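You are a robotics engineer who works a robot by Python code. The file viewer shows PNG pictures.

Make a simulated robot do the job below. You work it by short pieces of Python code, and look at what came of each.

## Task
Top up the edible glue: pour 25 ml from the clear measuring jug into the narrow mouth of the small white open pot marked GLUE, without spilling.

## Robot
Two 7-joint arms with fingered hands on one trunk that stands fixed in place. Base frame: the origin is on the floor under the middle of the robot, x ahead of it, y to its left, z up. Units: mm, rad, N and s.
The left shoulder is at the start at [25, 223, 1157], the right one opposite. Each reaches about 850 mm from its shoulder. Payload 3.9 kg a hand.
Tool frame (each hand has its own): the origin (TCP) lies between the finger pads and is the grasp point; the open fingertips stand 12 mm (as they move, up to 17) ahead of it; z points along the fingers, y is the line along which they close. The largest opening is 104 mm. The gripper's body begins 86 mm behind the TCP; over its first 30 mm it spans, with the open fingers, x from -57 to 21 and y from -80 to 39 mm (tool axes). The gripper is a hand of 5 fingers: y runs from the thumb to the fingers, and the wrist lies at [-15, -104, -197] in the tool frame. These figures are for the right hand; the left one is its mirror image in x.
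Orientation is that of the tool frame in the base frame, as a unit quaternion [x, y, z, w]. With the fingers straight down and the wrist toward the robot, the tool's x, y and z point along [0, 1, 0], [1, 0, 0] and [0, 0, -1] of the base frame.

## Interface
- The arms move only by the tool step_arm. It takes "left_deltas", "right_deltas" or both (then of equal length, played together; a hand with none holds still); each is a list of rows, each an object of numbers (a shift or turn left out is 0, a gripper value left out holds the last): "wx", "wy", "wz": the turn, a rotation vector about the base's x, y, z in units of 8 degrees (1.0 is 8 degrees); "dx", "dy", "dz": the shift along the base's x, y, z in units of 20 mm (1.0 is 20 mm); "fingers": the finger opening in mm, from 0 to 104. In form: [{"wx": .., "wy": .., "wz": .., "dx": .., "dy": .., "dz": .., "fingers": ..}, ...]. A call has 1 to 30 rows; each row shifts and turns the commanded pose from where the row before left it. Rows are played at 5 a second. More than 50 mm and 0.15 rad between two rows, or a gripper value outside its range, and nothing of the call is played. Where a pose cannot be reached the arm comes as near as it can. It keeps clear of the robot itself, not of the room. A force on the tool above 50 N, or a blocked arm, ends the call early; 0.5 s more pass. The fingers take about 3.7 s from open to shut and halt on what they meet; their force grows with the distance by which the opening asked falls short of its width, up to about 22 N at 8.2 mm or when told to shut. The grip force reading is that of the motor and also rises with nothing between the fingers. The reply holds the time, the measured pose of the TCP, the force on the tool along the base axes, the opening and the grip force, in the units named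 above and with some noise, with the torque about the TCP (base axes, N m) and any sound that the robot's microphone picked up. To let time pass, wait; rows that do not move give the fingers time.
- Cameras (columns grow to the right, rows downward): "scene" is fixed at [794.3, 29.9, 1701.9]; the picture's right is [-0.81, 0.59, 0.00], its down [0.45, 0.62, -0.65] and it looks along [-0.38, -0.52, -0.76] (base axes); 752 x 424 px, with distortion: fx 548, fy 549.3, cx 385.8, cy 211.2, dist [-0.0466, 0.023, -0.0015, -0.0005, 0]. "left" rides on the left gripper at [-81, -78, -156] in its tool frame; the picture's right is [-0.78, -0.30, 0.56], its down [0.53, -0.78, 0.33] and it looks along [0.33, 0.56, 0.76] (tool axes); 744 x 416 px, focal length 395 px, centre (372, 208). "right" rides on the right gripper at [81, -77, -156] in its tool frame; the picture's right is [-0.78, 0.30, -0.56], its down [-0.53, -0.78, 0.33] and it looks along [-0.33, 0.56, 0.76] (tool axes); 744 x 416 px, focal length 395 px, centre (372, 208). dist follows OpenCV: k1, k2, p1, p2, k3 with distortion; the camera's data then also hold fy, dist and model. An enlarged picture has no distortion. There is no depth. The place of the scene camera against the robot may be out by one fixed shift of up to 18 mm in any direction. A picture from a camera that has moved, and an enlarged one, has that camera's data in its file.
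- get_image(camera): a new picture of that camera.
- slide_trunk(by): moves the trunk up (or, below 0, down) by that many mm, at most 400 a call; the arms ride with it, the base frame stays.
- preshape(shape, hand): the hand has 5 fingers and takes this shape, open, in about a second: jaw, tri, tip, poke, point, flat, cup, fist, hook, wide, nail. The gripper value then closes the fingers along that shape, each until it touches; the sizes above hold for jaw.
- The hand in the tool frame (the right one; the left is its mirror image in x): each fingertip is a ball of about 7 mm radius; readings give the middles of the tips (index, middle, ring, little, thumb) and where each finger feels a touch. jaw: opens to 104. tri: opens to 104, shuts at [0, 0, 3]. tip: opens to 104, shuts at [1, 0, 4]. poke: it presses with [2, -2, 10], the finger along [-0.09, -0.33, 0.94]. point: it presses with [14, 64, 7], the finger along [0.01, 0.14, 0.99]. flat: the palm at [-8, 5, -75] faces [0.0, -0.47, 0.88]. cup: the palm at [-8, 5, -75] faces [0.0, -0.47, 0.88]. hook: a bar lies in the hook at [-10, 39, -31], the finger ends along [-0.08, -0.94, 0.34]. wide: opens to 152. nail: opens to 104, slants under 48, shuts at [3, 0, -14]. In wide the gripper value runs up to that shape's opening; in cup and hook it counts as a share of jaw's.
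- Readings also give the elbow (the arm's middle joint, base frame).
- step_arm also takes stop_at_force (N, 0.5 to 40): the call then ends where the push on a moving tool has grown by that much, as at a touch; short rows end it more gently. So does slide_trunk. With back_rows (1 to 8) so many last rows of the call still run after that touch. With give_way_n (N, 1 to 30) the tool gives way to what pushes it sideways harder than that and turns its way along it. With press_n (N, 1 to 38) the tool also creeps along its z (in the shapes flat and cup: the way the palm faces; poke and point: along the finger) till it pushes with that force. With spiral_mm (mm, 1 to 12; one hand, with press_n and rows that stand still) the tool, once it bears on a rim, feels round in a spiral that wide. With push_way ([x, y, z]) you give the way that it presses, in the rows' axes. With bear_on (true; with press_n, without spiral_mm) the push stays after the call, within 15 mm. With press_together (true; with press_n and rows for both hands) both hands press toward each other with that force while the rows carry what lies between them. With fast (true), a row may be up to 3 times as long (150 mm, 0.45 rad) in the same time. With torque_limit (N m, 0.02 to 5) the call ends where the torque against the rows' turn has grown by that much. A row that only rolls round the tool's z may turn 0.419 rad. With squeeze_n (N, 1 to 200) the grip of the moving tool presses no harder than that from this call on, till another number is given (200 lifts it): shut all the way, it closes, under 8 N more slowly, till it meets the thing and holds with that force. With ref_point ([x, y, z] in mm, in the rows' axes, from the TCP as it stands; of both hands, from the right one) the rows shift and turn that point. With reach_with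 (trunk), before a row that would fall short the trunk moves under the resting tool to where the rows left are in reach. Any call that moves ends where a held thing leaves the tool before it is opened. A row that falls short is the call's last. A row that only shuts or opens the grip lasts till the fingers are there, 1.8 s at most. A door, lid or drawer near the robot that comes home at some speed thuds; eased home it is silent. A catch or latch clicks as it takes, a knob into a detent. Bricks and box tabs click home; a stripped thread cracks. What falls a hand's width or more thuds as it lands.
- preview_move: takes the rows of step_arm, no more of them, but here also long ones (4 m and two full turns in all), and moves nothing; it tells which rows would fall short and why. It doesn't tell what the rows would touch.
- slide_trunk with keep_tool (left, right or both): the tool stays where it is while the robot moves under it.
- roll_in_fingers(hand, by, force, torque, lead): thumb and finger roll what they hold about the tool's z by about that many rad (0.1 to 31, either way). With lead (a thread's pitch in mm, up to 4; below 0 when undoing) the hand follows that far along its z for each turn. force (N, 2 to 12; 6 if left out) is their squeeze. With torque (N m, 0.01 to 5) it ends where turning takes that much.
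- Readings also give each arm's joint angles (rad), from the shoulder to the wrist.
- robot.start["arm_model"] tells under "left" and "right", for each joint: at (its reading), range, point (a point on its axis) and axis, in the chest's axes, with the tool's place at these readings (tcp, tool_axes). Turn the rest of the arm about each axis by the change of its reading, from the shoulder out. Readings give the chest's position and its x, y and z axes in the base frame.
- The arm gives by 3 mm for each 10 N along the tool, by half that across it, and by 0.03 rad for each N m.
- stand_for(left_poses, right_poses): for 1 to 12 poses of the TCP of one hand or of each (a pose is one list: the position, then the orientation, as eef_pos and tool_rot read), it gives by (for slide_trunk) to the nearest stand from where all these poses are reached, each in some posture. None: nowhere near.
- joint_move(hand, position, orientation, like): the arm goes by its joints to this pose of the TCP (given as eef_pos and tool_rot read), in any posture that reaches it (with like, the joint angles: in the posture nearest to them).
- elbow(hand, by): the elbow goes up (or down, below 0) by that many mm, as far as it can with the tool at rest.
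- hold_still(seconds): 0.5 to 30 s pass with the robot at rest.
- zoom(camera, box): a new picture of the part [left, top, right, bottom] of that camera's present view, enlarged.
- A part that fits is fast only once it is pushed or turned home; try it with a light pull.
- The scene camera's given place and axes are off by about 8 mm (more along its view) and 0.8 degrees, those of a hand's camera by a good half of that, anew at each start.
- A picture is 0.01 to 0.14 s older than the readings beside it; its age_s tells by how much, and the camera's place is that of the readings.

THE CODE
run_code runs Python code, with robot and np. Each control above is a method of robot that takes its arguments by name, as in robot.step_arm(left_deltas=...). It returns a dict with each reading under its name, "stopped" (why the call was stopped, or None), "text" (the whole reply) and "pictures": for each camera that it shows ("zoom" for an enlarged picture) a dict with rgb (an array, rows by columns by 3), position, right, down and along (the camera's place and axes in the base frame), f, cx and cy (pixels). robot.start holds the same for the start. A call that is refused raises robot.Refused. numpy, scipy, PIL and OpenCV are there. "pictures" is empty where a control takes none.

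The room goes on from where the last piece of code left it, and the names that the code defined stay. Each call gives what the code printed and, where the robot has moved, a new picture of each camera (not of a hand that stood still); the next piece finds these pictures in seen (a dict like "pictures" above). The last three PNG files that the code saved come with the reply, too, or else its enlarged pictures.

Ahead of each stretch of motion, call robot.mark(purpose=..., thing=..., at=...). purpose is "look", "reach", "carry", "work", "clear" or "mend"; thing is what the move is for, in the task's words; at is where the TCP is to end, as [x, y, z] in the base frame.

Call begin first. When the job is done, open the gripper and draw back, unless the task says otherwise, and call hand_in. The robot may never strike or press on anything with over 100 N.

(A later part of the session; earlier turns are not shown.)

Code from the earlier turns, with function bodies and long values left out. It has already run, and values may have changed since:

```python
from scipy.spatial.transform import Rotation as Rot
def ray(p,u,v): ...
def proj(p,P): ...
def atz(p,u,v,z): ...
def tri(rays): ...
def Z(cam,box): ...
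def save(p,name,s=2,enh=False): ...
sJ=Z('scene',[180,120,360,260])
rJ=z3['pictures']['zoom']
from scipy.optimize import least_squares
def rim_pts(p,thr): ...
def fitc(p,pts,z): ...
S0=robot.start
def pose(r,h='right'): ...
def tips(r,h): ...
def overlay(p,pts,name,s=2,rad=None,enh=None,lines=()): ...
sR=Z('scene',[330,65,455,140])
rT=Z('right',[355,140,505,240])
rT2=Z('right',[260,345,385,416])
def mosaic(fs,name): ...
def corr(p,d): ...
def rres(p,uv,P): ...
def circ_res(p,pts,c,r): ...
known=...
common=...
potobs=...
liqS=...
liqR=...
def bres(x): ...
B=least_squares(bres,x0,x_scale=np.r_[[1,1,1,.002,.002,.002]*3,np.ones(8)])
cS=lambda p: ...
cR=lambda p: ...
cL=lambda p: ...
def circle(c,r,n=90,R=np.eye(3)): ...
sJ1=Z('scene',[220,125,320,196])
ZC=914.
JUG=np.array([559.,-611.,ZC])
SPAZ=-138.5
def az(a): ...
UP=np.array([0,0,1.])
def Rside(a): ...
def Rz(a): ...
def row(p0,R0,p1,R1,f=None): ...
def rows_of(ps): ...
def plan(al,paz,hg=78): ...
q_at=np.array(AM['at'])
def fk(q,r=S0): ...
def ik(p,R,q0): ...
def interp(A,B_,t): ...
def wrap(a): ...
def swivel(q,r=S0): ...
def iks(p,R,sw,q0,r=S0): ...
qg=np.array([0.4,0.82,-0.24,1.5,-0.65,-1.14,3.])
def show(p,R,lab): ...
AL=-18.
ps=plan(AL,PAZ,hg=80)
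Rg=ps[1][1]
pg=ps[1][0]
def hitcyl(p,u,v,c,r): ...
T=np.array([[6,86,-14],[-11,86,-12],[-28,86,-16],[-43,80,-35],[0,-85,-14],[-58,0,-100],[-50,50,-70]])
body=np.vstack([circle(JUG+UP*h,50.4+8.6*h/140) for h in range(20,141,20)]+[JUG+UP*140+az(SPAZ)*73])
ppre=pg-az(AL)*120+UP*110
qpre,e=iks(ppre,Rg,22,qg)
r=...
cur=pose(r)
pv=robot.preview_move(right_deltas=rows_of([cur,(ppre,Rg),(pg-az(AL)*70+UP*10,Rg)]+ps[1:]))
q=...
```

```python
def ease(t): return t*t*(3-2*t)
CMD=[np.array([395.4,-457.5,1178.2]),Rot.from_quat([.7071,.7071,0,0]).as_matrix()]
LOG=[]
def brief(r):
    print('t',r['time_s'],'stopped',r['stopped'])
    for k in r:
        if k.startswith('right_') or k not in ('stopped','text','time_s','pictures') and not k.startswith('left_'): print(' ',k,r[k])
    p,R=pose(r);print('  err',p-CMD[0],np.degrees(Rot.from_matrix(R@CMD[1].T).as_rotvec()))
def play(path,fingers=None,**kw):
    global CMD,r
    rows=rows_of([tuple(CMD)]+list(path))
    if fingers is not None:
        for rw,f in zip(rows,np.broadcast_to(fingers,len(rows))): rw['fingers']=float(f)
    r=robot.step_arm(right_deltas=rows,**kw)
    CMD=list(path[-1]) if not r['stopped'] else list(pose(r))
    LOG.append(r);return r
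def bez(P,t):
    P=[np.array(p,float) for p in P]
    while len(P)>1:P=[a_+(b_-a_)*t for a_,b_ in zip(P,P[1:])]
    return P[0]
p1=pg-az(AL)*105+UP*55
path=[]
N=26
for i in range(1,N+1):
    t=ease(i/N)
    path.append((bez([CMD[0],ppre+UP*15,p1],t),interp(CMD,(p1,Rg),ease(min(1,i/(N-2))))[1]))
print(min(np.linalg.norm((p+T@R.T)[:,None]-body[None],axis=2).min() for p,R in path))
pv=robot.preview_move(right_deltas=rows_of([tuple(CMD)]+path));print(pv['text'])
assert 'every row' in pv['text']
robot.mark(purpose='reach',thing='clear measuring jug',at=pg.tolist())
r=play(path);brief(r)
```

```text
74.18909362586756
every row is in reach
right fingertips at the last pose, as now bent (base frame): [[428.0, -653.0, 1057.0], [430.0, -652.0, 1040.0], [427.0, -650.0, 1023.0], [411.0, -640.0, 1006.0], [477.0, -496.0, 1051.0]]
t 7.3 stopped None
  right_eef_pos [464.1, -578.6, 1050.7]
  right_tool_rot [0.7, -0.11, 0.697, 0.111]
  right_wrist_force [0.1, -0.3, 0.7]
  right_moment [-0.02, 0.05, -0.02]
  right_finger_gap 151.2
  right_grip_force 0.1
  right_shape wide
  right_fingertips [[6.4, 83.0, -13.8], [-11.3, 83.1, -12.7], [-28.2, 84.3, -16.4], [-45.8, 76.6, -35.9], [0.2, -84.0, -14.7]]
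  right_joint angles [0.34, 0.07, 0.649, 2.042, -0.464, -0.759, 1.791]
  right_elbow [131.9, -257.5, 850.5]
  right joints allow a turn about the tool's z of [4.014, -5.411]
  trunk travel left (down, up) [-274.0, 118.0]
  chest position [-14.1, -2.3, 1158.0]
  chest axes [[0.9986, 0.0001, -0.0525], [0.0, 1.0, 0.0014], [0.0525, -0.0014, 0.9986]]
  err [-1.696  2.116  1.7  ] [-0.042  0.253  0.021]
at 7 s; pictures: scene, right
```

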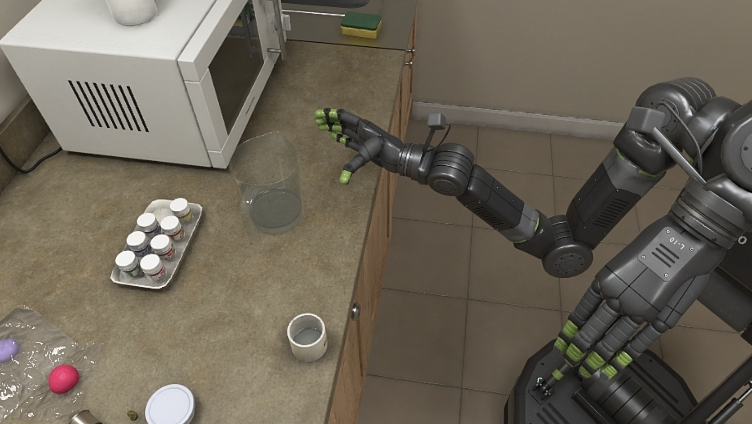

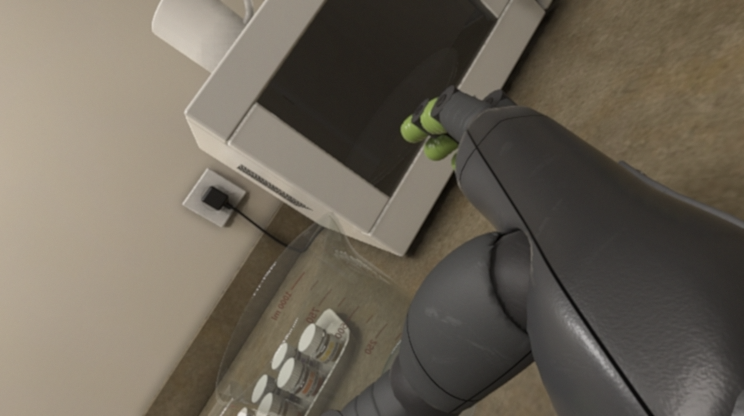

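```python
r1=r;seen1=dict(seen)
rJ1=Z('right',[150,200,480,416]); rJ1b=Z('right',[265,200,390,290]); sH1=Z('scene',[290,95,500,205])
def jugmodel(c,R,H=140,r0=50.4,r1=59,rs=72):
    return [circle(c,r0,R=R),circle(c+R@[0,0,H],r1,R=R)],[c+R@[rs,0,H]]
L,Pp=jugmodel(JUG,Rz(SPAZ))
overlay(cR(rJ1),Pp,'a.png',lines=L,enh=(50,190));overlay(cR(rJ1b),Pp,'b.png',lines=L,enh=(60,170));overlay(cS(sH1),tips(r,'right'),'c.png',rad=7)
```

```text
at 7 s; pictures: a.png, b.png, c.png
```

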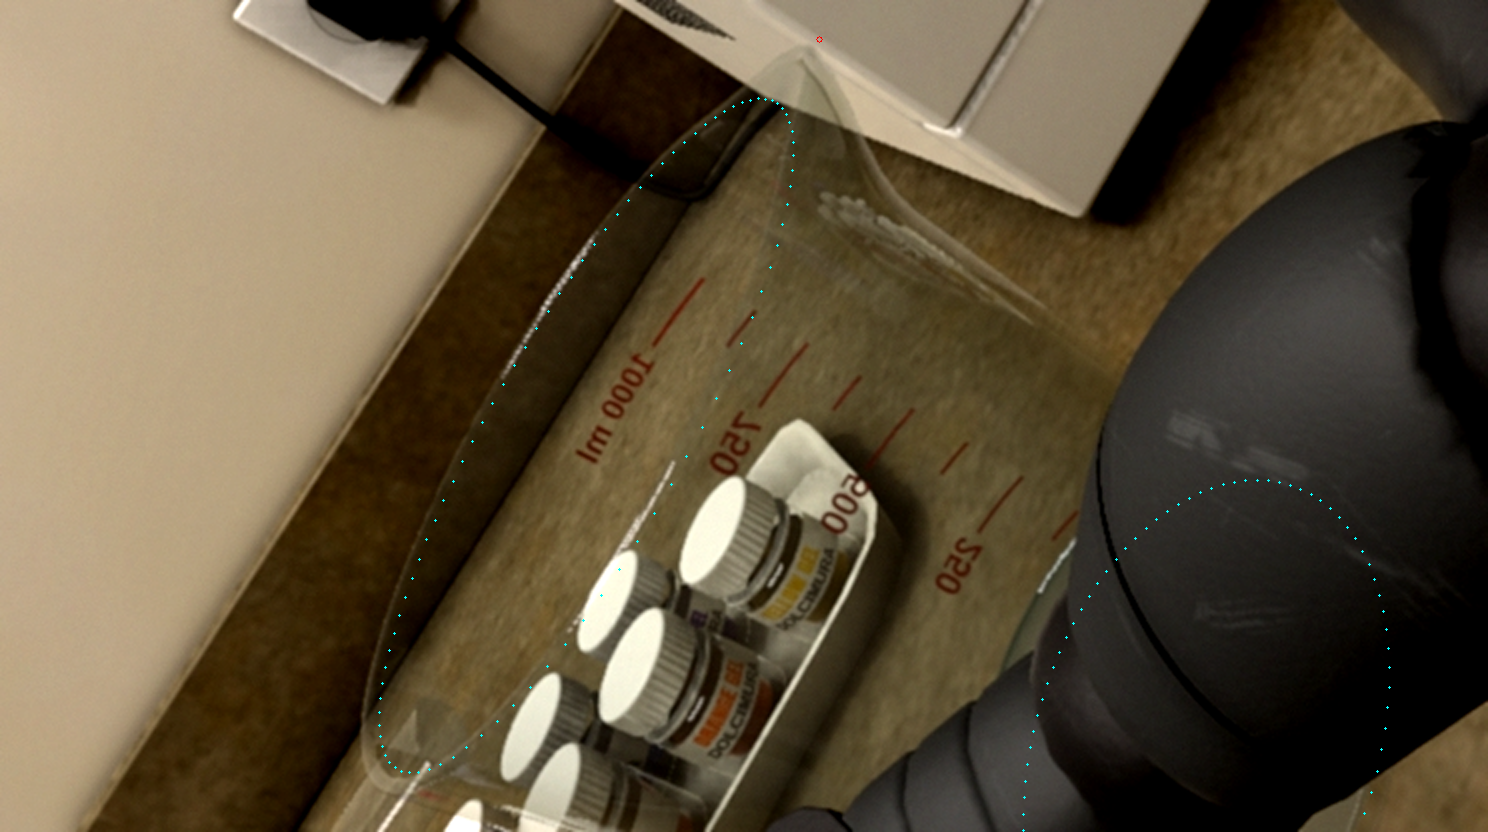

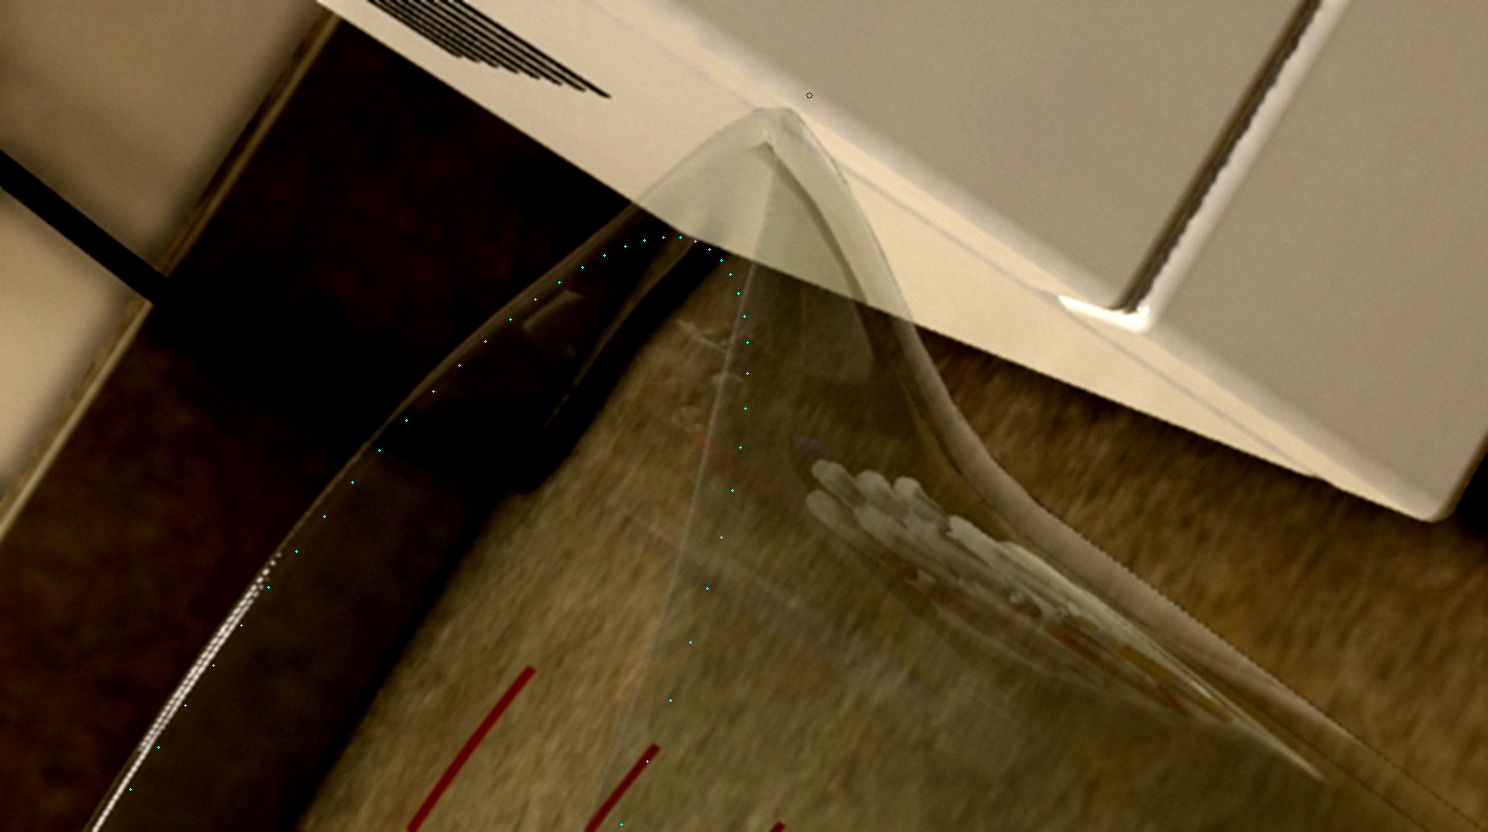

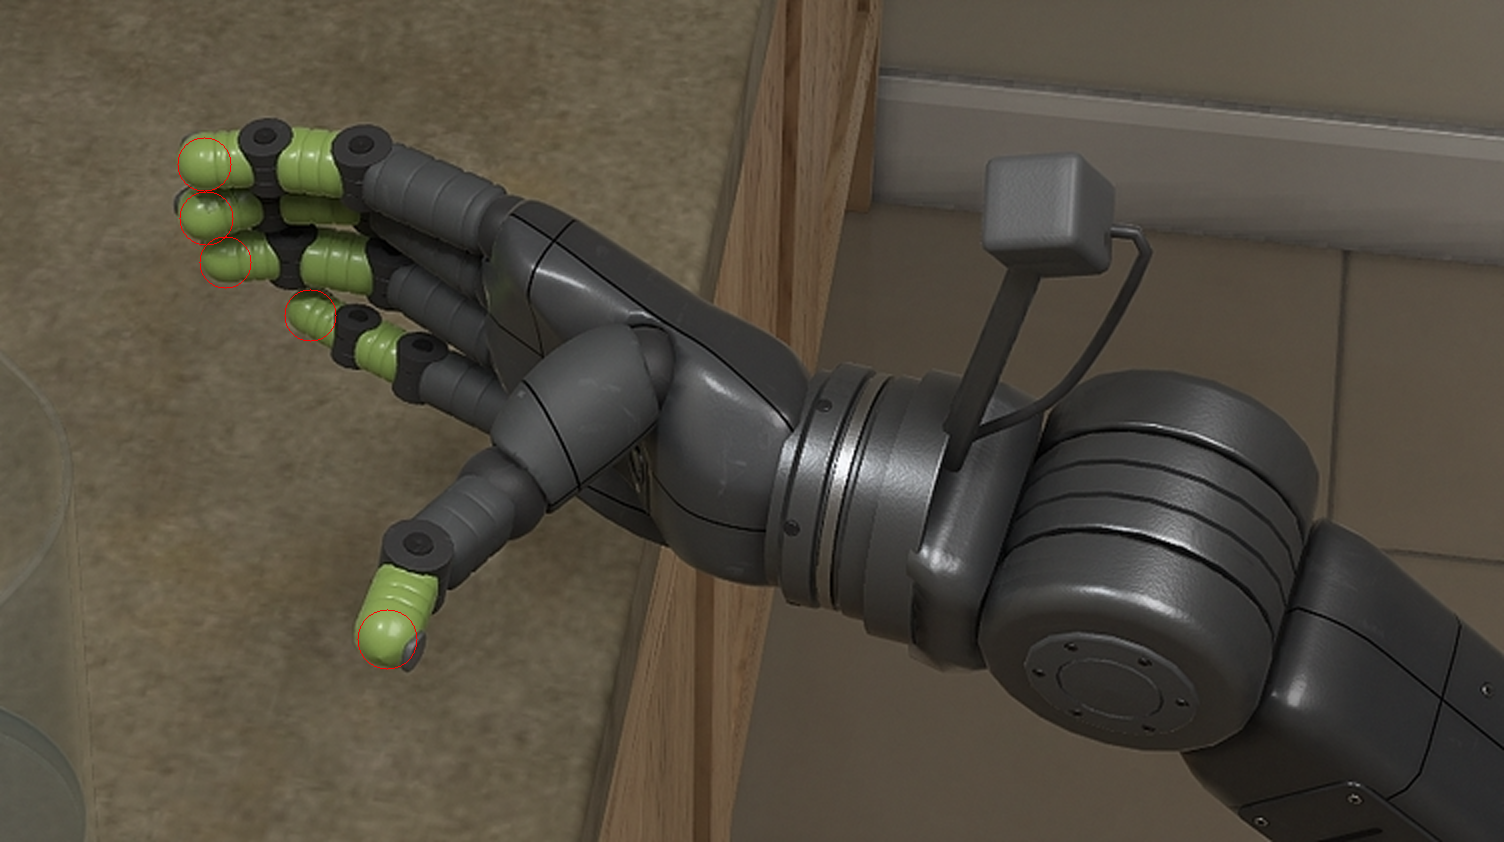

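```python
T1=tips(r1,'right')
known+=[('s',sH1,(102,81),T1[0]),('s',sH1,(102.5,107),T1[1]),('s',sH1,(113,129),T1[2]),('s',sH1,(193,319),T1[4])]
h=lambda u,v:(u/2,v/2)
common+=[([('r',rJ1,h(703,280)),('s',sJ1,h(414,362))],.8),([('r',rJ1,h(654,346)),('s',sJ1,h(343,440))],.8),([('r',rJ1,h(913,409)),('s',sJ1,h(501,624))],.8),([('r',rJ1,h(1022,477)),('s',sJ1,h(546,762))],.8),
([('r',rJ1b,h(1440,520)),('s',sJ1,h(228,517))],1.2),([('r',rJ1b,h(1122,310)),('s',sJ1,h(162,304))],1.2),([('r',rJ1,h(713,532)),('s',sJ,h(204,516))],1.2)]
rimS1=np.array([(259,470),(273,550),(320,618),(400,676),(480,705),(620,720),(770,703),(900,657),(1000,590),(1075,505),(1110,410),(1105,350),(280,368),(325,297)])/2
rimR1=np.array([(590,237),(545,302),(503,372),(460,458),(420,548),(385,640),(364,720),(366,770),(395,793),(577,630),(630,545),(674,462)])/2
def bres(x):
    D={'s':x[0:6],'r':x[6:12],'l':x[12:18]};out=[]
    out+=list(x[0:3]/11)+list(x[3:6]/0.009)+list(x[6:9]/[3,3,7])+list(x[9:12]/.005)+list(x[12:15]/[3,3,7])+list(x[15:18]/.005)
    for c,p,uv,P in known: out+=list(rres(corr(p,D[c]),uv,P)/0.9)
    for obs,sg in common:
        ps_=[(corr(p,D[c]),uv) for c,p,uv in obs];P,_=tri([ray(p,*uv) for p,uv in ps_])
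        for p,uv in ps_: out+=list(rres(p,uv,P)/sg)
    for c,p,pts in potobs: out+=list(circ_res(corr(p,D[c]),pts,x[18:21],x[21])/1.0)
    out+=list(circ_res(corr(sJ,D['s']),liqS,x[22:25],x[25])/1)+list(circ_res(corr(rJ,D['r']),liqR,x[22:25],x[25])/1)
    cc=np.r_[x[22:24],x[26]]
    out+=list(circ_res(corr(sJ1,D['s']),rimS1,cc,x[27])/1)+list(circ_res(corr(rJ1,D['r']),rimR1,cc,x[27])/2)
    return np.array(out)
B2=least_squares(bres,np.r_[B.x,1054,59],x_scale=np.r_[[1,1,1,.002,.002,.002]*3,np.ones(10)])
print(B2.x,B2.cost);print(np.sqrt(np.diag(np.linalg.inv(B2.jac.T@B2.jac))));print(B2.fun[:94].round(1))
DS,DR,DL=B2.x[:6],B2.x[6:12],B2.x[12:18];POT=B2.x[18:21].copy()
p,R=pose(r1)
for uv in [(357,640),(383,550),(415,510),(460,470),(492,435),(520,375),(487,290),(470,255),(365,195),(270,185)]:
    P=atz(cS(sH1),*h(*uv),p[2]+(2 if uv[1]>300 else 6));t=R.T@(P-p);print(uv,t.round(),np.hypot(t[1],t[2]+7).round())
# rim outline
for uv in [(420,217),(500,170),(640,128),(720,102),(790,82),(830,76),(870,80),(900,92),(930,117),(980,172),(1040,230),(1085,295)]:
    P=atz(cS(sJ1),*h(*uv),B2.x[26])-np.r_[B2.x[22:24],0];print(uv,np.hypot(*P[:2]).round(1),np.degrees(np.arctan2(P[1],P[0])).round(1))
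print(tri([ray(cS(sJ1),*h(875,82)),ray(cR(rJ1b),*h(788,108))]))
```

```text
[   8.354   -4.131   -4.197   -0.009    0.01     0.005    3.206    3.389   12.014   -0.003    0.004    0.004   -0.201   -0.046    5.541   -0.001   -0.002
   -0.001  650.835 -343.897  965.378   27.772  559.745 -609.884  929.429   48.389 1055.192   59.856] 18.169042521832704
[1.925 2.152 1.716 0.003 0.002 0.002 0.768 0.794 1.223 0.002 0.002 0.003 1.226 1.101 2.278 0.004 0.004 0.003 0.773 0.677 1.088 0.166 0.473 0.65  0.916 0.223
 0.554 0.328]
[ 0.8 -0.4 -0.4 -1.   1.1  0.5  1.1  1.1  1.7 -0.6  0.7  0.8 -0.1 -0.   0.8 -0.2 -0.4 -0.1 -0.1  0.6 -0.2 -0.5  0.1  0.1  0.5 -0.2 -0.1 -0.1 -0.3  0.2 -0.1
  0.5  0.   0.1 -0.6 -0.9  0.2 -0.1  0.1  0.3 -0.6  0.3 -0.  -0.3  0.3  0.3 -0.4  0.2  0.7 -0.2 -0.7 -0.  -0.4 -0.5  0.3  0.   0.2  0.3  0.3 -0.   0.3  0.2
 -0.   0.  -0.  -0.  -0.1 -0.3  0.1  0.3 -0.1 -0.2  0.1  0.3 -0.1 -0.2  0.1  0.2 -0.1 -0.2  0.1  0.2 -0.1 -0.1  0.   0.1 -0.2 -0.5  0.1  0.6  0.1  0.3 -0.1
 -0.3]
(357, 640) [  2. -84.  -7.] 84.0
(383, 550) [  2. -59. -21.] 60.0
(415, 510) [  2. -48. -31.] 54.0
(460, 470) [  2. -39. -45.] 55.0
(492, 435) [  2. -30. -56.] 57.0
(520, 375) [  2. -12. -68.] 62.0
(487, 290) [  6.  15. -68.] 63.0
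(470, 255) [  6.  29. -68.] 67.0
(365, 195) [  6.  58. -49.] 72.0
(270, 185) [  6.  70. -27.] 73.0
(420, 217) 59.0 -78.0
(500, 170) 59.8 -91.7
(640, 128) 60.1 -112.1
(720, 102) 64.1 -122.9
(790, 82) 68.6 -131.4
(830, 76) 70.6 -135.9
(870, 80) 71.1 -140.8
(900, 92) 69.9 -145.2
(930, 117) 66.7 -150.8
(980, 172) 60.9 -162.9
(1040, 230) 59.1 -178.0
(1085, 295) 58.9 166.8
(array([ 503.962, -654.459, 1055.495]), [np.float64(0.6329981022980079), np.float64(0.6329981022977188)])
at 7 s; pictures: none, as the robot has not moved
```

```python
def atx(pic,uv,rr,x):
    p,R=pose(rr);o,d=ray(pic,*uv);o=R.T@(o-p);d=R.T@d;return o+d*(x-o[0])/d[0]
p0,R0=pose(S0)
P,e=tri([ray(cS(sR),*h(1197,302)),ray(cR(rT2),350,290)]);print('jaw thumb IP',R0.T@(P-p0),e)
P,e=tri([ray(cS(sR),*h(566,675)),ray(cR(rT),186,95)]);print('jaw idx DIP',R0.T@(P-p0),e)
P,e=tri([ray(cS(sR),*h(632,507)),ray(cR(rT),283,43)]);print('jaw idx PIP',R0.T@(P-p0),e)
for uv in [(1105,345),(1063,270),(1060,200),(1028,125),(1000,65),(975,20)]: print('jaw thumb inner',atx(cS(sR),h(*uv),S0,0).round())
for uv in [(1232,345),(1215,230),(1200,120),(1197,30)]: print('jaw thumb outer',atx(cS(sR),h(*uv),S0,0).round())
print('wide IP',atx(cS(sH1),h(418,543),r1,10),'MCP',atx(cS(sH1),h(508,487),r1,1),'CMC',atx(cS(sH1),h(635,368),r1,2))
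print('wide idx',atx(cS(sH1),h(264,135),r1,14),atx(cS(sH1),h(361,143),r1,14),atx(cS(sH1),h(505,228),r1,6))
mosaic([S0['pictures']['right'],seen1['right']],'a.png')
```

```text
jaw thumb IP [  9.813 -53.79  -19.076] [np.float64(0.3431882066532227), np.float64(0.3431882066534133)]
jaw idx DIP [ 14.139  52.272 -12.578] [np.float64(0.31910211521118365), np.float64(0.3191021152112284)]
jaw idx PIP [ 16.492  43.553 -36.884] [np.float64(0.2045850719744683), np.float64(0.20458507197448675)]
jaw thumb inner [  0. -47.  -8.]
jaw thumb inner [  0. -39. -25.]
jaw thumb inner [  0. -38. -37.]
jaw thumb inner [  0. -31. -51.]
jaw thumb inner [  0. -26. -62.]
jaw thumb inner [  0. -22. -71.]
jaw thumb outer [  0. -70.   2.]
jaw thumb outer [  0. -65. -19.]
jaw thumb outer [ -0. -61. -39.]
jaw thumb outer [ -0. -59. -54.]
wide IP [ 10.    -66.657 -27.206] MCP [  1.    -47.215 -54.444] CMC [  2.    -19.126 -95.208]
wide idx [ 14.     78.96  -29.087] [ 14.     68.258 -51.428] [  6.     35.023 -78.859]
at 7 s; pictures: a.png
```

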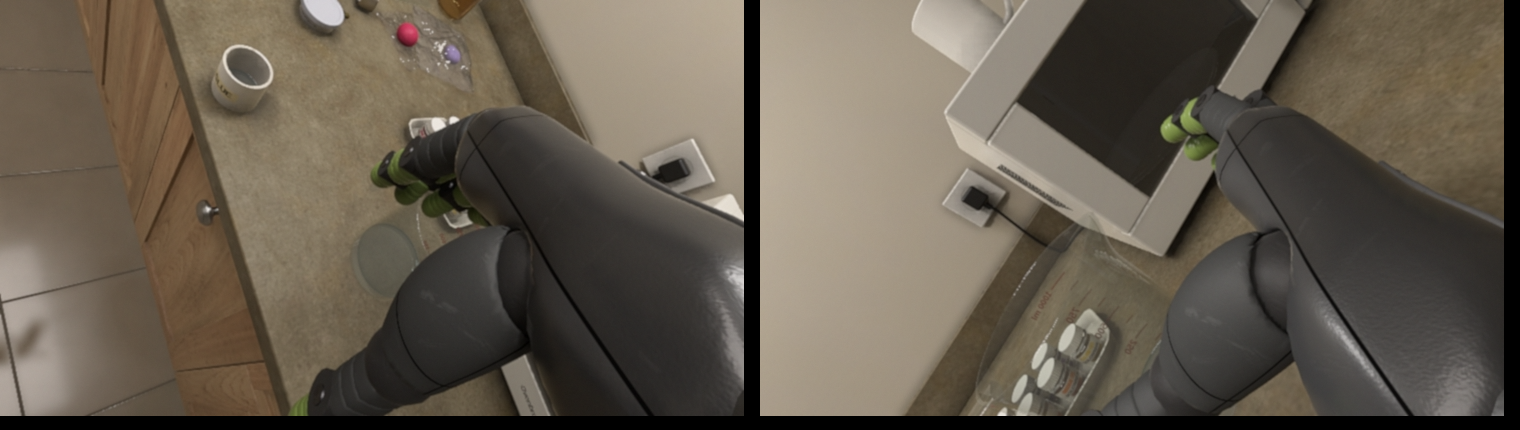

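```python
mP=atx(cS(sR),h(413,455),S0,-1)[1:];mD=atx(cS(sR),h(402,637),S0,-3)[1:];print(mP,mD)
FJ={'th':([[-42,-49],[-53.8,-19],[-59.2,1.8]],[[-47.2,-54.4],[-66.7,-27.2],[-84,-14.7]],[10,8.5,7.5]),
'ix':([[35,-79],[43.5,-37],[52.3,-12.6],[58.1,3.8]],[[35,-79],[68.3,-51.4],[79,-29],[83,-13.8]],[9,8,7.5,7]),
'md':([[38,-77],mP,mD,[59.2,4.2]],[[38,-77],mP+[21,-17],mD+[24,-18],[83.1,-12.7]],[9,8,7.5,7])}
def contact(k,c,Rj=55):
    A,Bq,rad=[np.array(v,float) for v in FJ[k]]
    for s in np.linspace(1,-.5,151):
        J=A+(Bq-A)*s;u=np.linspace(0,len(J)-1,61)
        Pn=np.stack([np.interp(u,range(len(J)),J[:,i]) for i in (0,1)],1);d=np.linalg.norm(Pn-c,axis=1)-np.interp(u,range(len(J)),rad)-Rj
        if d.min()<0:
            i=d.argmin();v=Pn[i]-c;return round(s,2),round(u[i],1),round(np.degrees(np.arctan2(-v[1],abs(v[0]))))
for yc in (-4,0,5,10):
    for zc_ in (-6,0,6,12,18):
        print(yc,zc_,[tuple(map(float,contact(k,np.array([yc,zc_])))) for k in FJ])
```

```text
[ 63.875 -43.099] [ 65.21  -13.149]
-4 -6 [(1.0, 0.3, 38.0), (0.25, 1.5, 22.0), (-0.1, 3.0, -11.0)]
-4 0 [(0.77, 0.6, 35.0), (0.18, 1.6, 22.0), (-0.06, 3.0, -5.0)]
-4 6 [(0.52, 0.9, 31.0), (0.1, 1.9, 21.0), (-0.06, 3.0, 1.0)]
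-4 12 [(0.31, 1.1, 29.0), (0.03, 2.2, 21.0), (-0.07, 3.0, 6.0)]
-4 18 [(0.18, 1.7, 24.0), (-0.04, 2.4, 21.0), (-0.11, 3.0, 11.0)]
0 -6 [(0.79, 0.4, 35.0), (0.38, 1.5, 23.0), (0.09, 3.0, -8.0)]
0 0 [(0.5, 0.6, 32.0), (0.3, 1.8, 22.0), (0.11, 3.0, -2.0)]
0 6 [(0.28, 0.9, 28.0), (0.22, 2.0, 22.0), (0.11, 3.0, 3.0)]
0 12 [(0.13, 1.4, 22.0), (0.15, 2.4, 20.0), (0.08, 3.0, 9.0)]
0 18 [(0.04, 1.8, 19.0), (0.08, 2.6, 21.0), (0.04, 3.0, 14.0)]
5 -6 [(0.39, 0.5, 29.0), (0.53, 1.6, 24.0), (0.31, 3.0, -5.0)]
5 0 [(0.15, 0.7, 26.0), (0.45, 1.8, 23.0), (0.32, 3.0, 1.0)]
5 6 [(-0.01, 1.3, 17.0), (0.38, 2.2, 20.0), (0.3, 3.0, 6.0)]
5 12 [(-0.08, 1.7, 14.0), (0.31, 2.6, 20.0), (0.27, 3.0, 12.0)]
5 18 [(-0.14, 2.0, 13.0), (0.24, 2.8, 20.0), (0.22, 3.0, 16.0)]
10 -6 [(-0.01, 0.6, 24.0), (0.68, 1.6, 24.0), (0.53, 3.0, -1.0)]
10 0 [(-0.19, 0.8, 22.0), (0.6, 1.8, 25.0), (0.52, 3.0, 4.0)]
10 6 [(-0.25, 1.6, 8.0), (0.53, 2.4, 19.0), (0.49, 3.0, 9.0)]
10 12 [(-0.28, 1.9, 7.0), (0.47, 2.8, 19.0), (0.45, 3.0, 14.0)]
10 18 [(-0.32, 2.0, 10.0), (0.4, 3.0, 20.0), (0.39, 3.0, 19.0)]
at 7 s; pictures: none, as the robot has not moved
```

```python
JUG=np.array([559.7,-609.9,ZC]);SPAZ=-139.5
g=robot.get_image(camera='right');print([k for k in g],g.get('right_eef_pos'),g.get('right_wrist_force'))
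CMD=list(pose(r1))
HG=74
pg=JUG+UP*HG-Rg@np.array([0,7,3.])
A=tuple(CMD);N=13
path=[(bez([A[0],pg-az(AL)*55+UP*4,pg],ease(i/N)),interp(A,(pg,Rg),i/N)[1]) for i in range(1,N+1)]
robot.mark(purpose='reach',thing='clear measuring jug',at=pg.tolist())
r=play(path);brief(r);print(pg)
sH2=Z('scene',[205,125,420,265]);save(sH2,'a.png',2,(20,170))
```

```text
['stopped', 'text', 'taken', 'pictures'] None None
t 10.3 stopped None
  right_eef_pos [559.8, -602.9, 987.1]
  right_tool_rot [0.698, -0.112, 0.698, 0.11]
  right_wrist_force [-0.4, 0.5, 0.5]
  right_moment [0.02, 0.0, -0.01]
  right_finger_gap 151.2
  right_grip_force 0.0
  right_shape wide
  right_fingertips [[6.4, 83.0, -13.8], [-11.3, 83.1, -12.7], [-28.2, 84.3, -16.4], [-45.8, 76.6, -35.9], [0.2, -84.0, -14.7]]
  right_joint angles [0.419, 0.222, 0.468, 1.573, -0.843, -0.614, 2.339]
  right_elbow [157.5, -303.0, 870.1]
  right joints allow a turn about the tool's z of [3.84, -3.316]
  trunk travel left (down, up) [-274.0, 118.0]
  chest position [-13.2, -1.7, 1159.4]
  chest axes [[0.9986, 0.0001, -0.0523], [0.0, 1.0, 0.0016], [0.0523, -0.0016, 0.9986]]
  err [ 0.79  -0.584 -0.9  ] [ 0.16  -0.025 -0.072]
[ 559.01  -602.316  988.   ]
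at 10 s; pictures: scene, right, a.png
```

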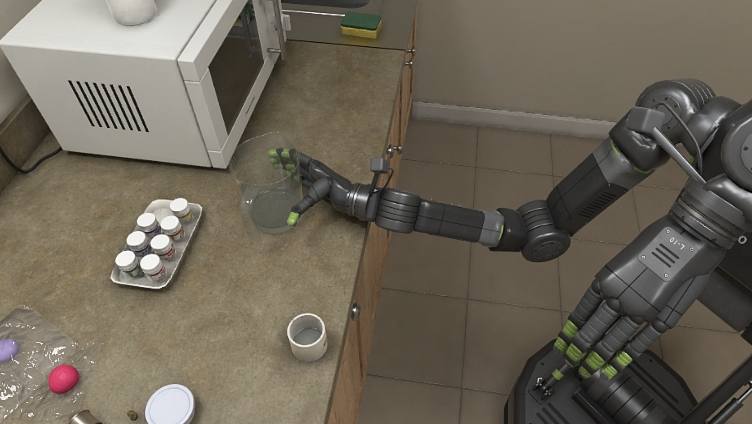

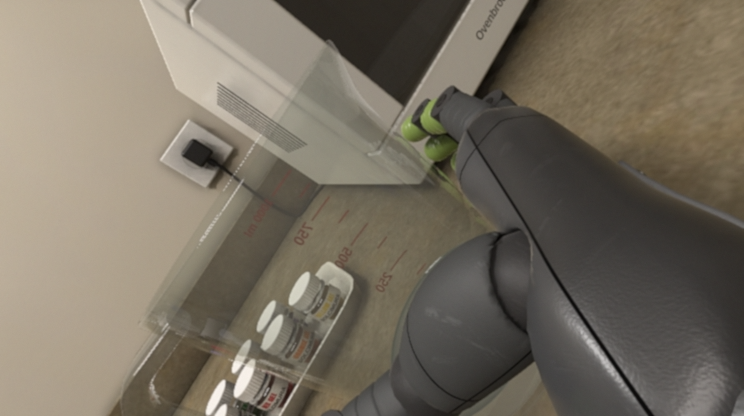

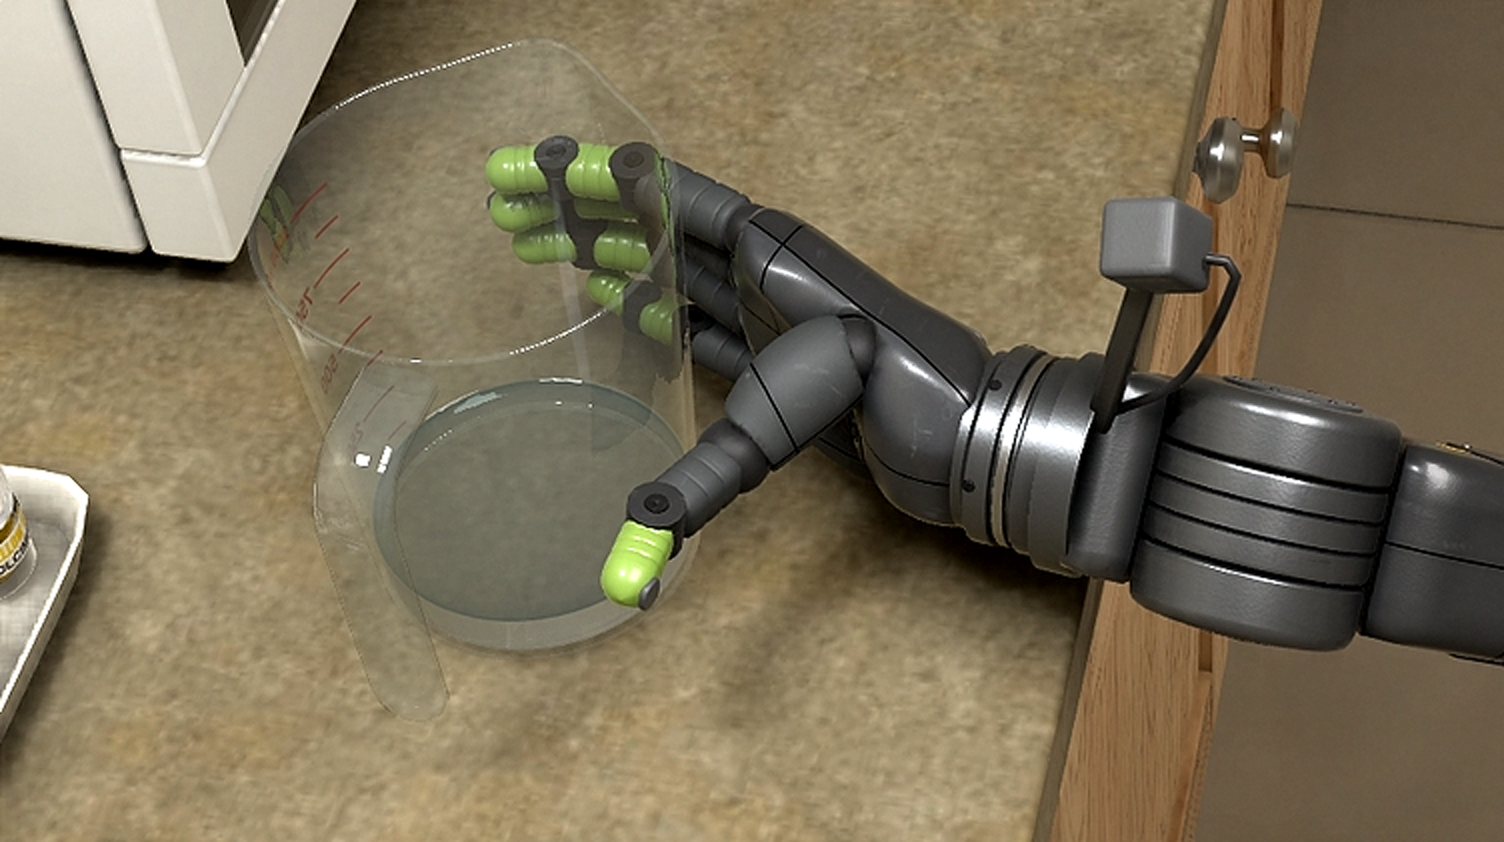

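```python
r2=r;seen2=dict(seen);rJ2=Z('right',[200,10,480,300])
robot.mark(purpose='reach',thing='clear measuring jug',at=pg.tolist())
fs=[144,136,130,125,120,115,110,105,100,90,80,80,80]
r=play([tuple(CMD)]*len(fs),fingers=fs,squeeze_n=16);brief(r)
sH3=Z('scene',[205,125,420,265]);save(sH3,'a.png',2,(20,170))
```

```text
t 14.9 stopped None
  right_eef_pos [559.6, -602.9, 987.0]
  right_tool_rot [0.698, -0.112, 0.699, 0.107]
  right_wrist_force [-0.1, -0.8, -0.3]
  right_mean force [-0.21, -0.07, -0.07]
  right_moment [0.03, -0.02, 0.0]
  right_finger_gap 114.2
  right_grip_force 16.2
  right_shape wide
  right_fingertips [[6.1, 64.5, -0.7], [-11.6, 60.5, 0.6], [-27.1, 60.3, -0.6], [-42.4, 55.9, -18.4], [0.4, -58.5, 0.9]]
  right_touch [[7.9, 54.2, -23.6], [-9.9, 55.8, 0.8], None, None, [1.2, -54.3, -3.6]]
  right_joint angles [0.419, 0.222, 0.469, 1.574, -0.841, -0.614, 2.339]
  right_elbow [157.5, -303.0, 870.1]
  right joints allow a turn about the tool's z of [3.84, -3.316]
  trunk travel left (down, up) [-274.0, 118.0]
  chest position [-13.2, -1.8, 1159.4]
  chest axes [[0.9986, 0.0001, -0.0523], [0.0, 1.0, 0.0017], [0.0523, -0.0017, 0.9986]]
  err [ 0.59  -0.584 -1.   ] [ 0.388 -0.143  0.181]
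at 15 s; pictures: scene, right, a.png
```

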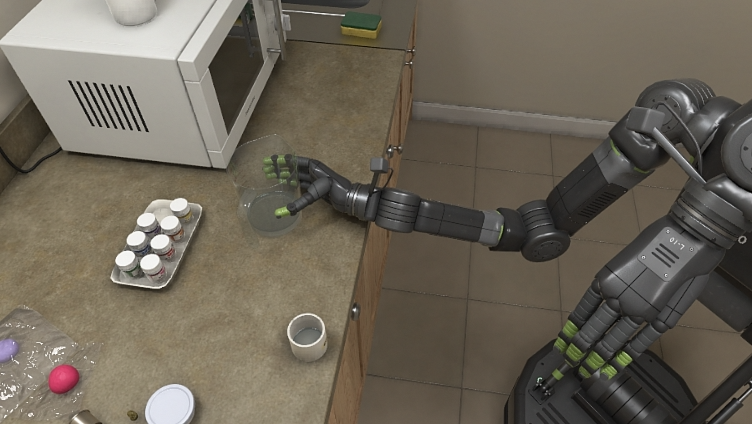

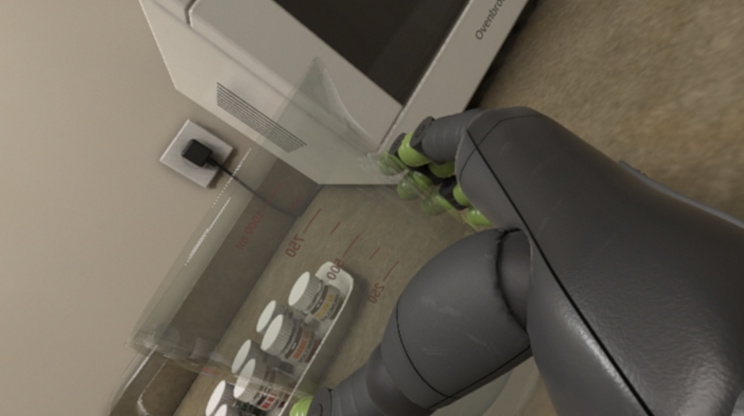

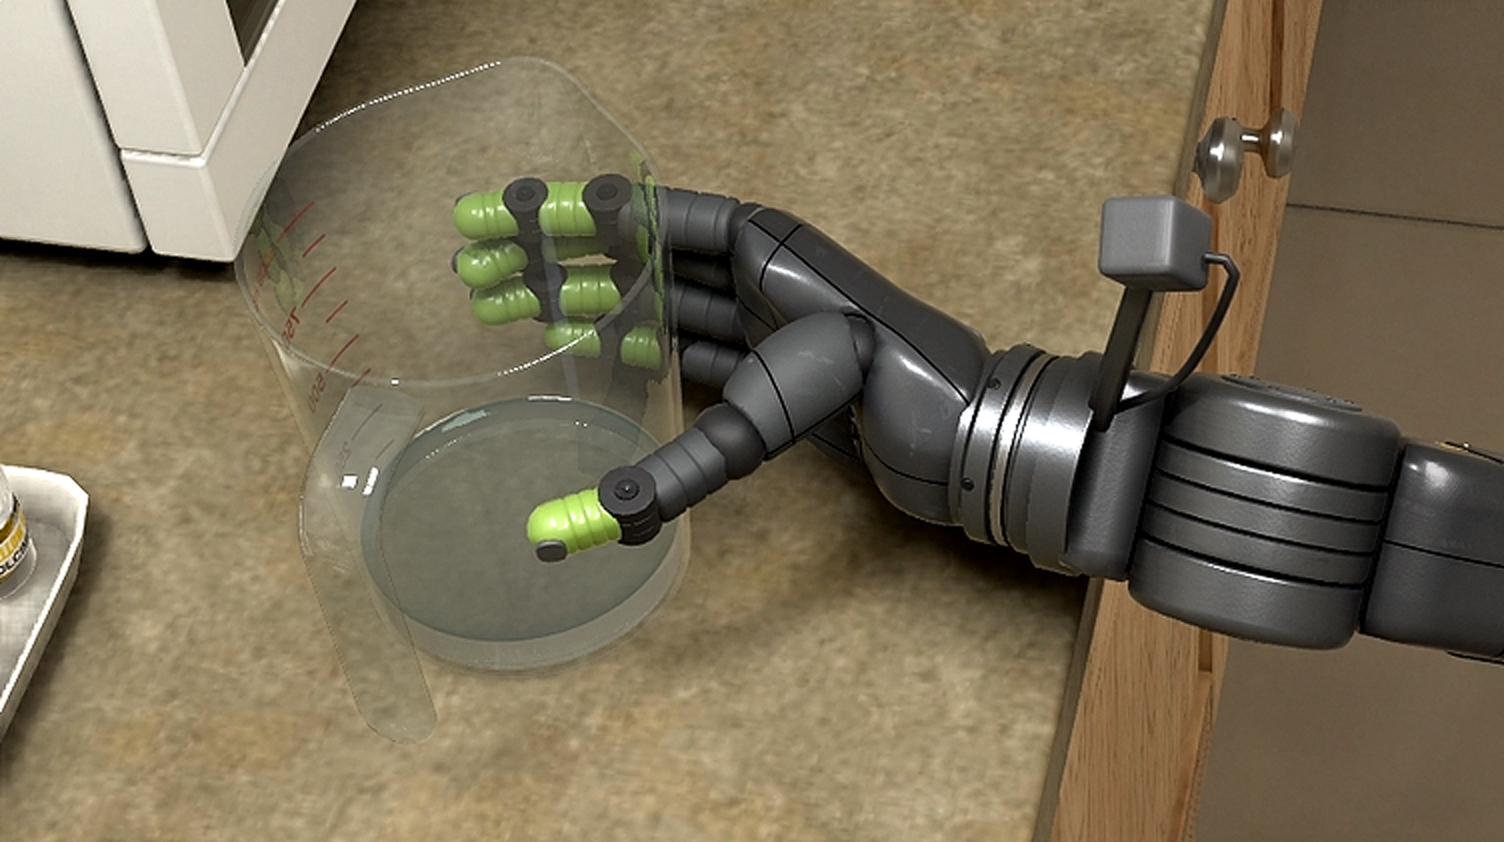

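```python
r3=r;seen3=dict(seen);rJ3=Z('right',[200,10,480,300])
def redpts(p):
    im=p['rgb'].astype(float);m=((im[...,0]-im[...,1])>22)&((im[...,1]-im[...,2])<0.75*(im[...,0]-im[...,1]))
    return m
A=tuple(CMD);N=8
path=[(A[0]+(UP*45)*ease(i/N),A[1]) for i in range(1,N+1)]
robot.mark(purpose='carry',thing='clear measuring jug',at=[580,-260,1035])
r=play(path+[path[-1]]*3);brief(r)
r4=r;rJ4=Z('right',[200,10,480,300]);sH4=Z('scene',[195,95,410,235])
mosaic([rJ3,rJ4,sH3,sH4],'a.png')
```

```text
t 17.2 stopped None
  right_eef_pos [559.5, -604.6, 1033.4]
  right_tool_rot [0.697, -0.112, 0.7, 0.109]
  right_wrist_force [0.8, 0.3, -2.2]
  right_mean force [0.25, 0.13, -2.7]
  right_moment [0.0, 0.01, -0.03]
  right_finger_gap 103.8
  right_grip_force 16.1
  right_shape wide
  right_fingertips [[4.8, 65.9, -2.6], [-11.9, 61.3, 0.9], [-27.4, 60.5, -0.1], [-43.4, 56.4, -18.5], [0.9, -57.4, 1.6]]
  right_touch [[7.1, 56.3, -21.5], [-10.9, 57.3, 0.9], [-26.4, 54.8, -1.5], None, [1.6, -52.1, -4.3]]
  right_joint angles [0.457, 0.276, 0.433, 1.649, -0.724, -0.724, 2.227]
  right_elbow [164.3, -319.0, 875.6]
  right joints allow a turn about the tool's z of [3.84, -3.142]
  trunk travel left (down, up) [-274.0, 118.0]
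  chest position [-13.8, -2.2, 1157.9]
  chest axes [[0.9986, 0.0001, -0.0532], [0.0, 1.0, 0.002], [0.0532, -0.002, 0.9986]]
  err [ 0.49  -2.284  0.4  ] [ 0.202 -0.278  0.021]
at 17 s; pictures: scene, right, a.png
```

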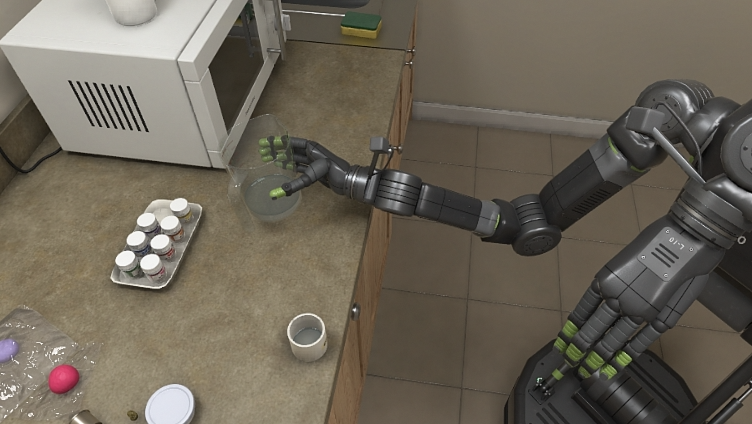

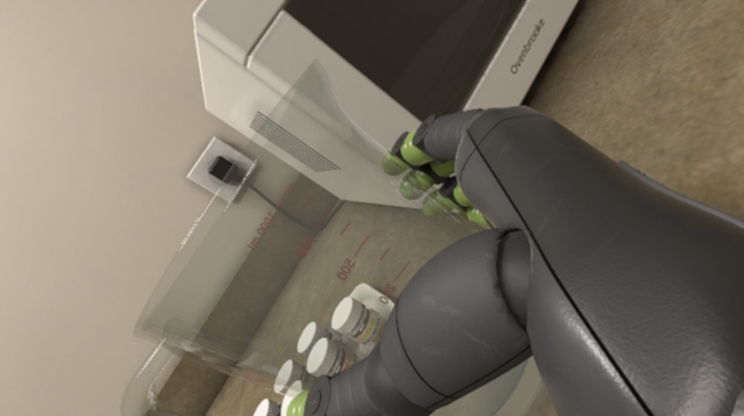

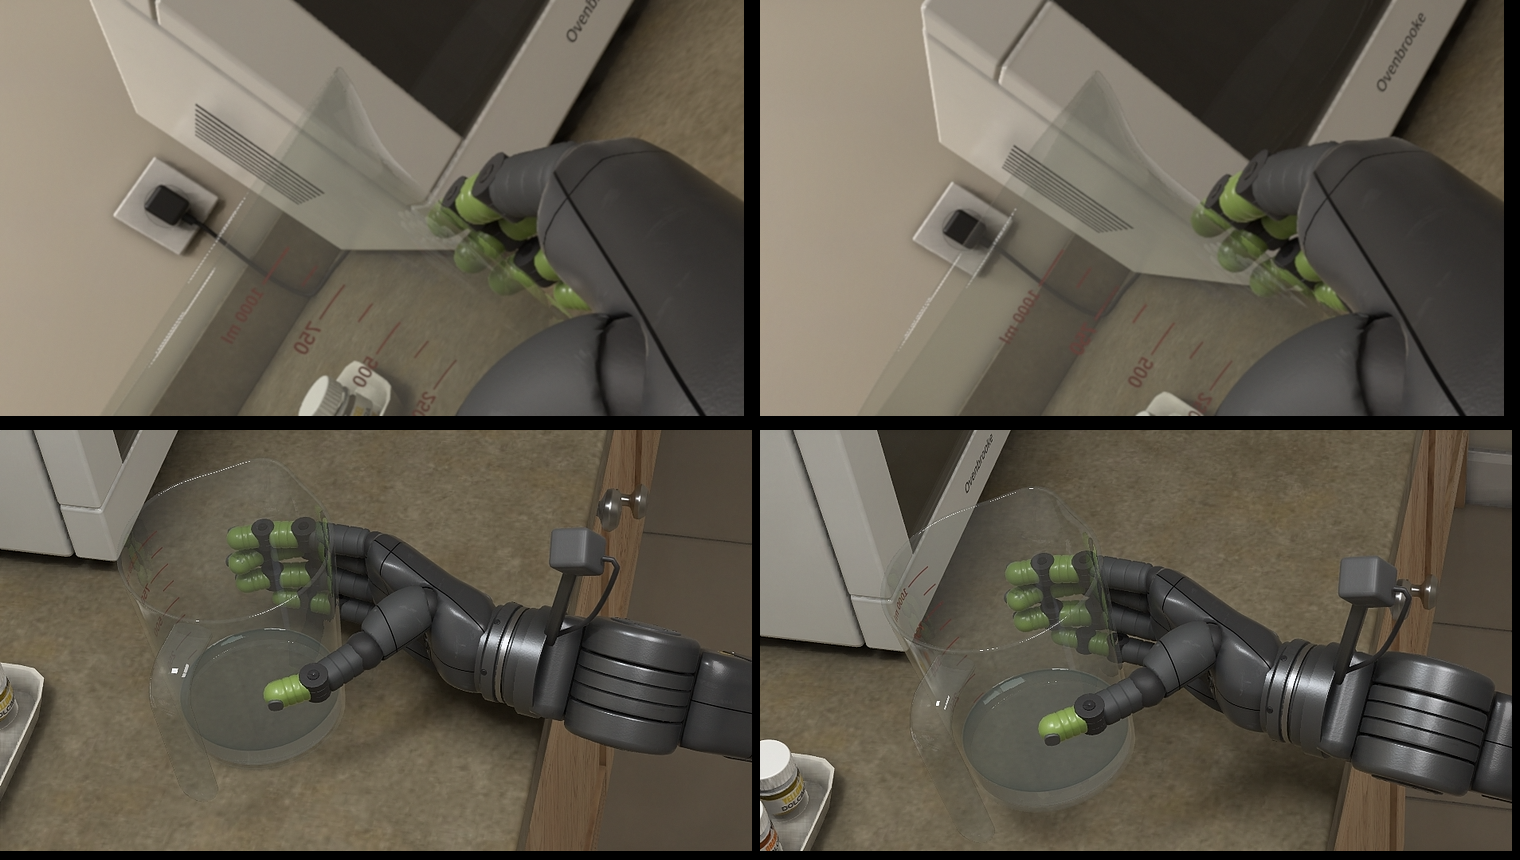

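```python
sJ4=Z('scene',[190,105,350,230]);rM4=Z('right',[230,170,450,310]);rF4=robot.get_image(camera='right')['pictures']['right']
save(sJ4,'a.png',2,(40,170));save(rM4,'b.png',2,(40,180));save(rF4,'c.png',2,(40,190))
for obs,sg in common[4:8]:
    P,e=tri([ray({'r':cR,'s':cS}[c](p),*uv) for c,p,uv in obs]);Q=Rz(SPAZ).T@(P-JUG);print(Q,np.hypot(*Q[:2]),np.degrees(np.arctan2(Q[1],Q[0])))
```

```text
[ 20.431  54.406 118.234] 58.11626938712328 69.41735493104467
[  3.146  58.337 118.056] 58.42168097714544 86.91361414945833
[19.338 51.19  63.87 ] 54.720744074777635 69.30547791667628
[18.568 49.428 33.388] 52.800473837345 69.4110981931482
at 17 s; pictures: a.png, b.png, c.png
```

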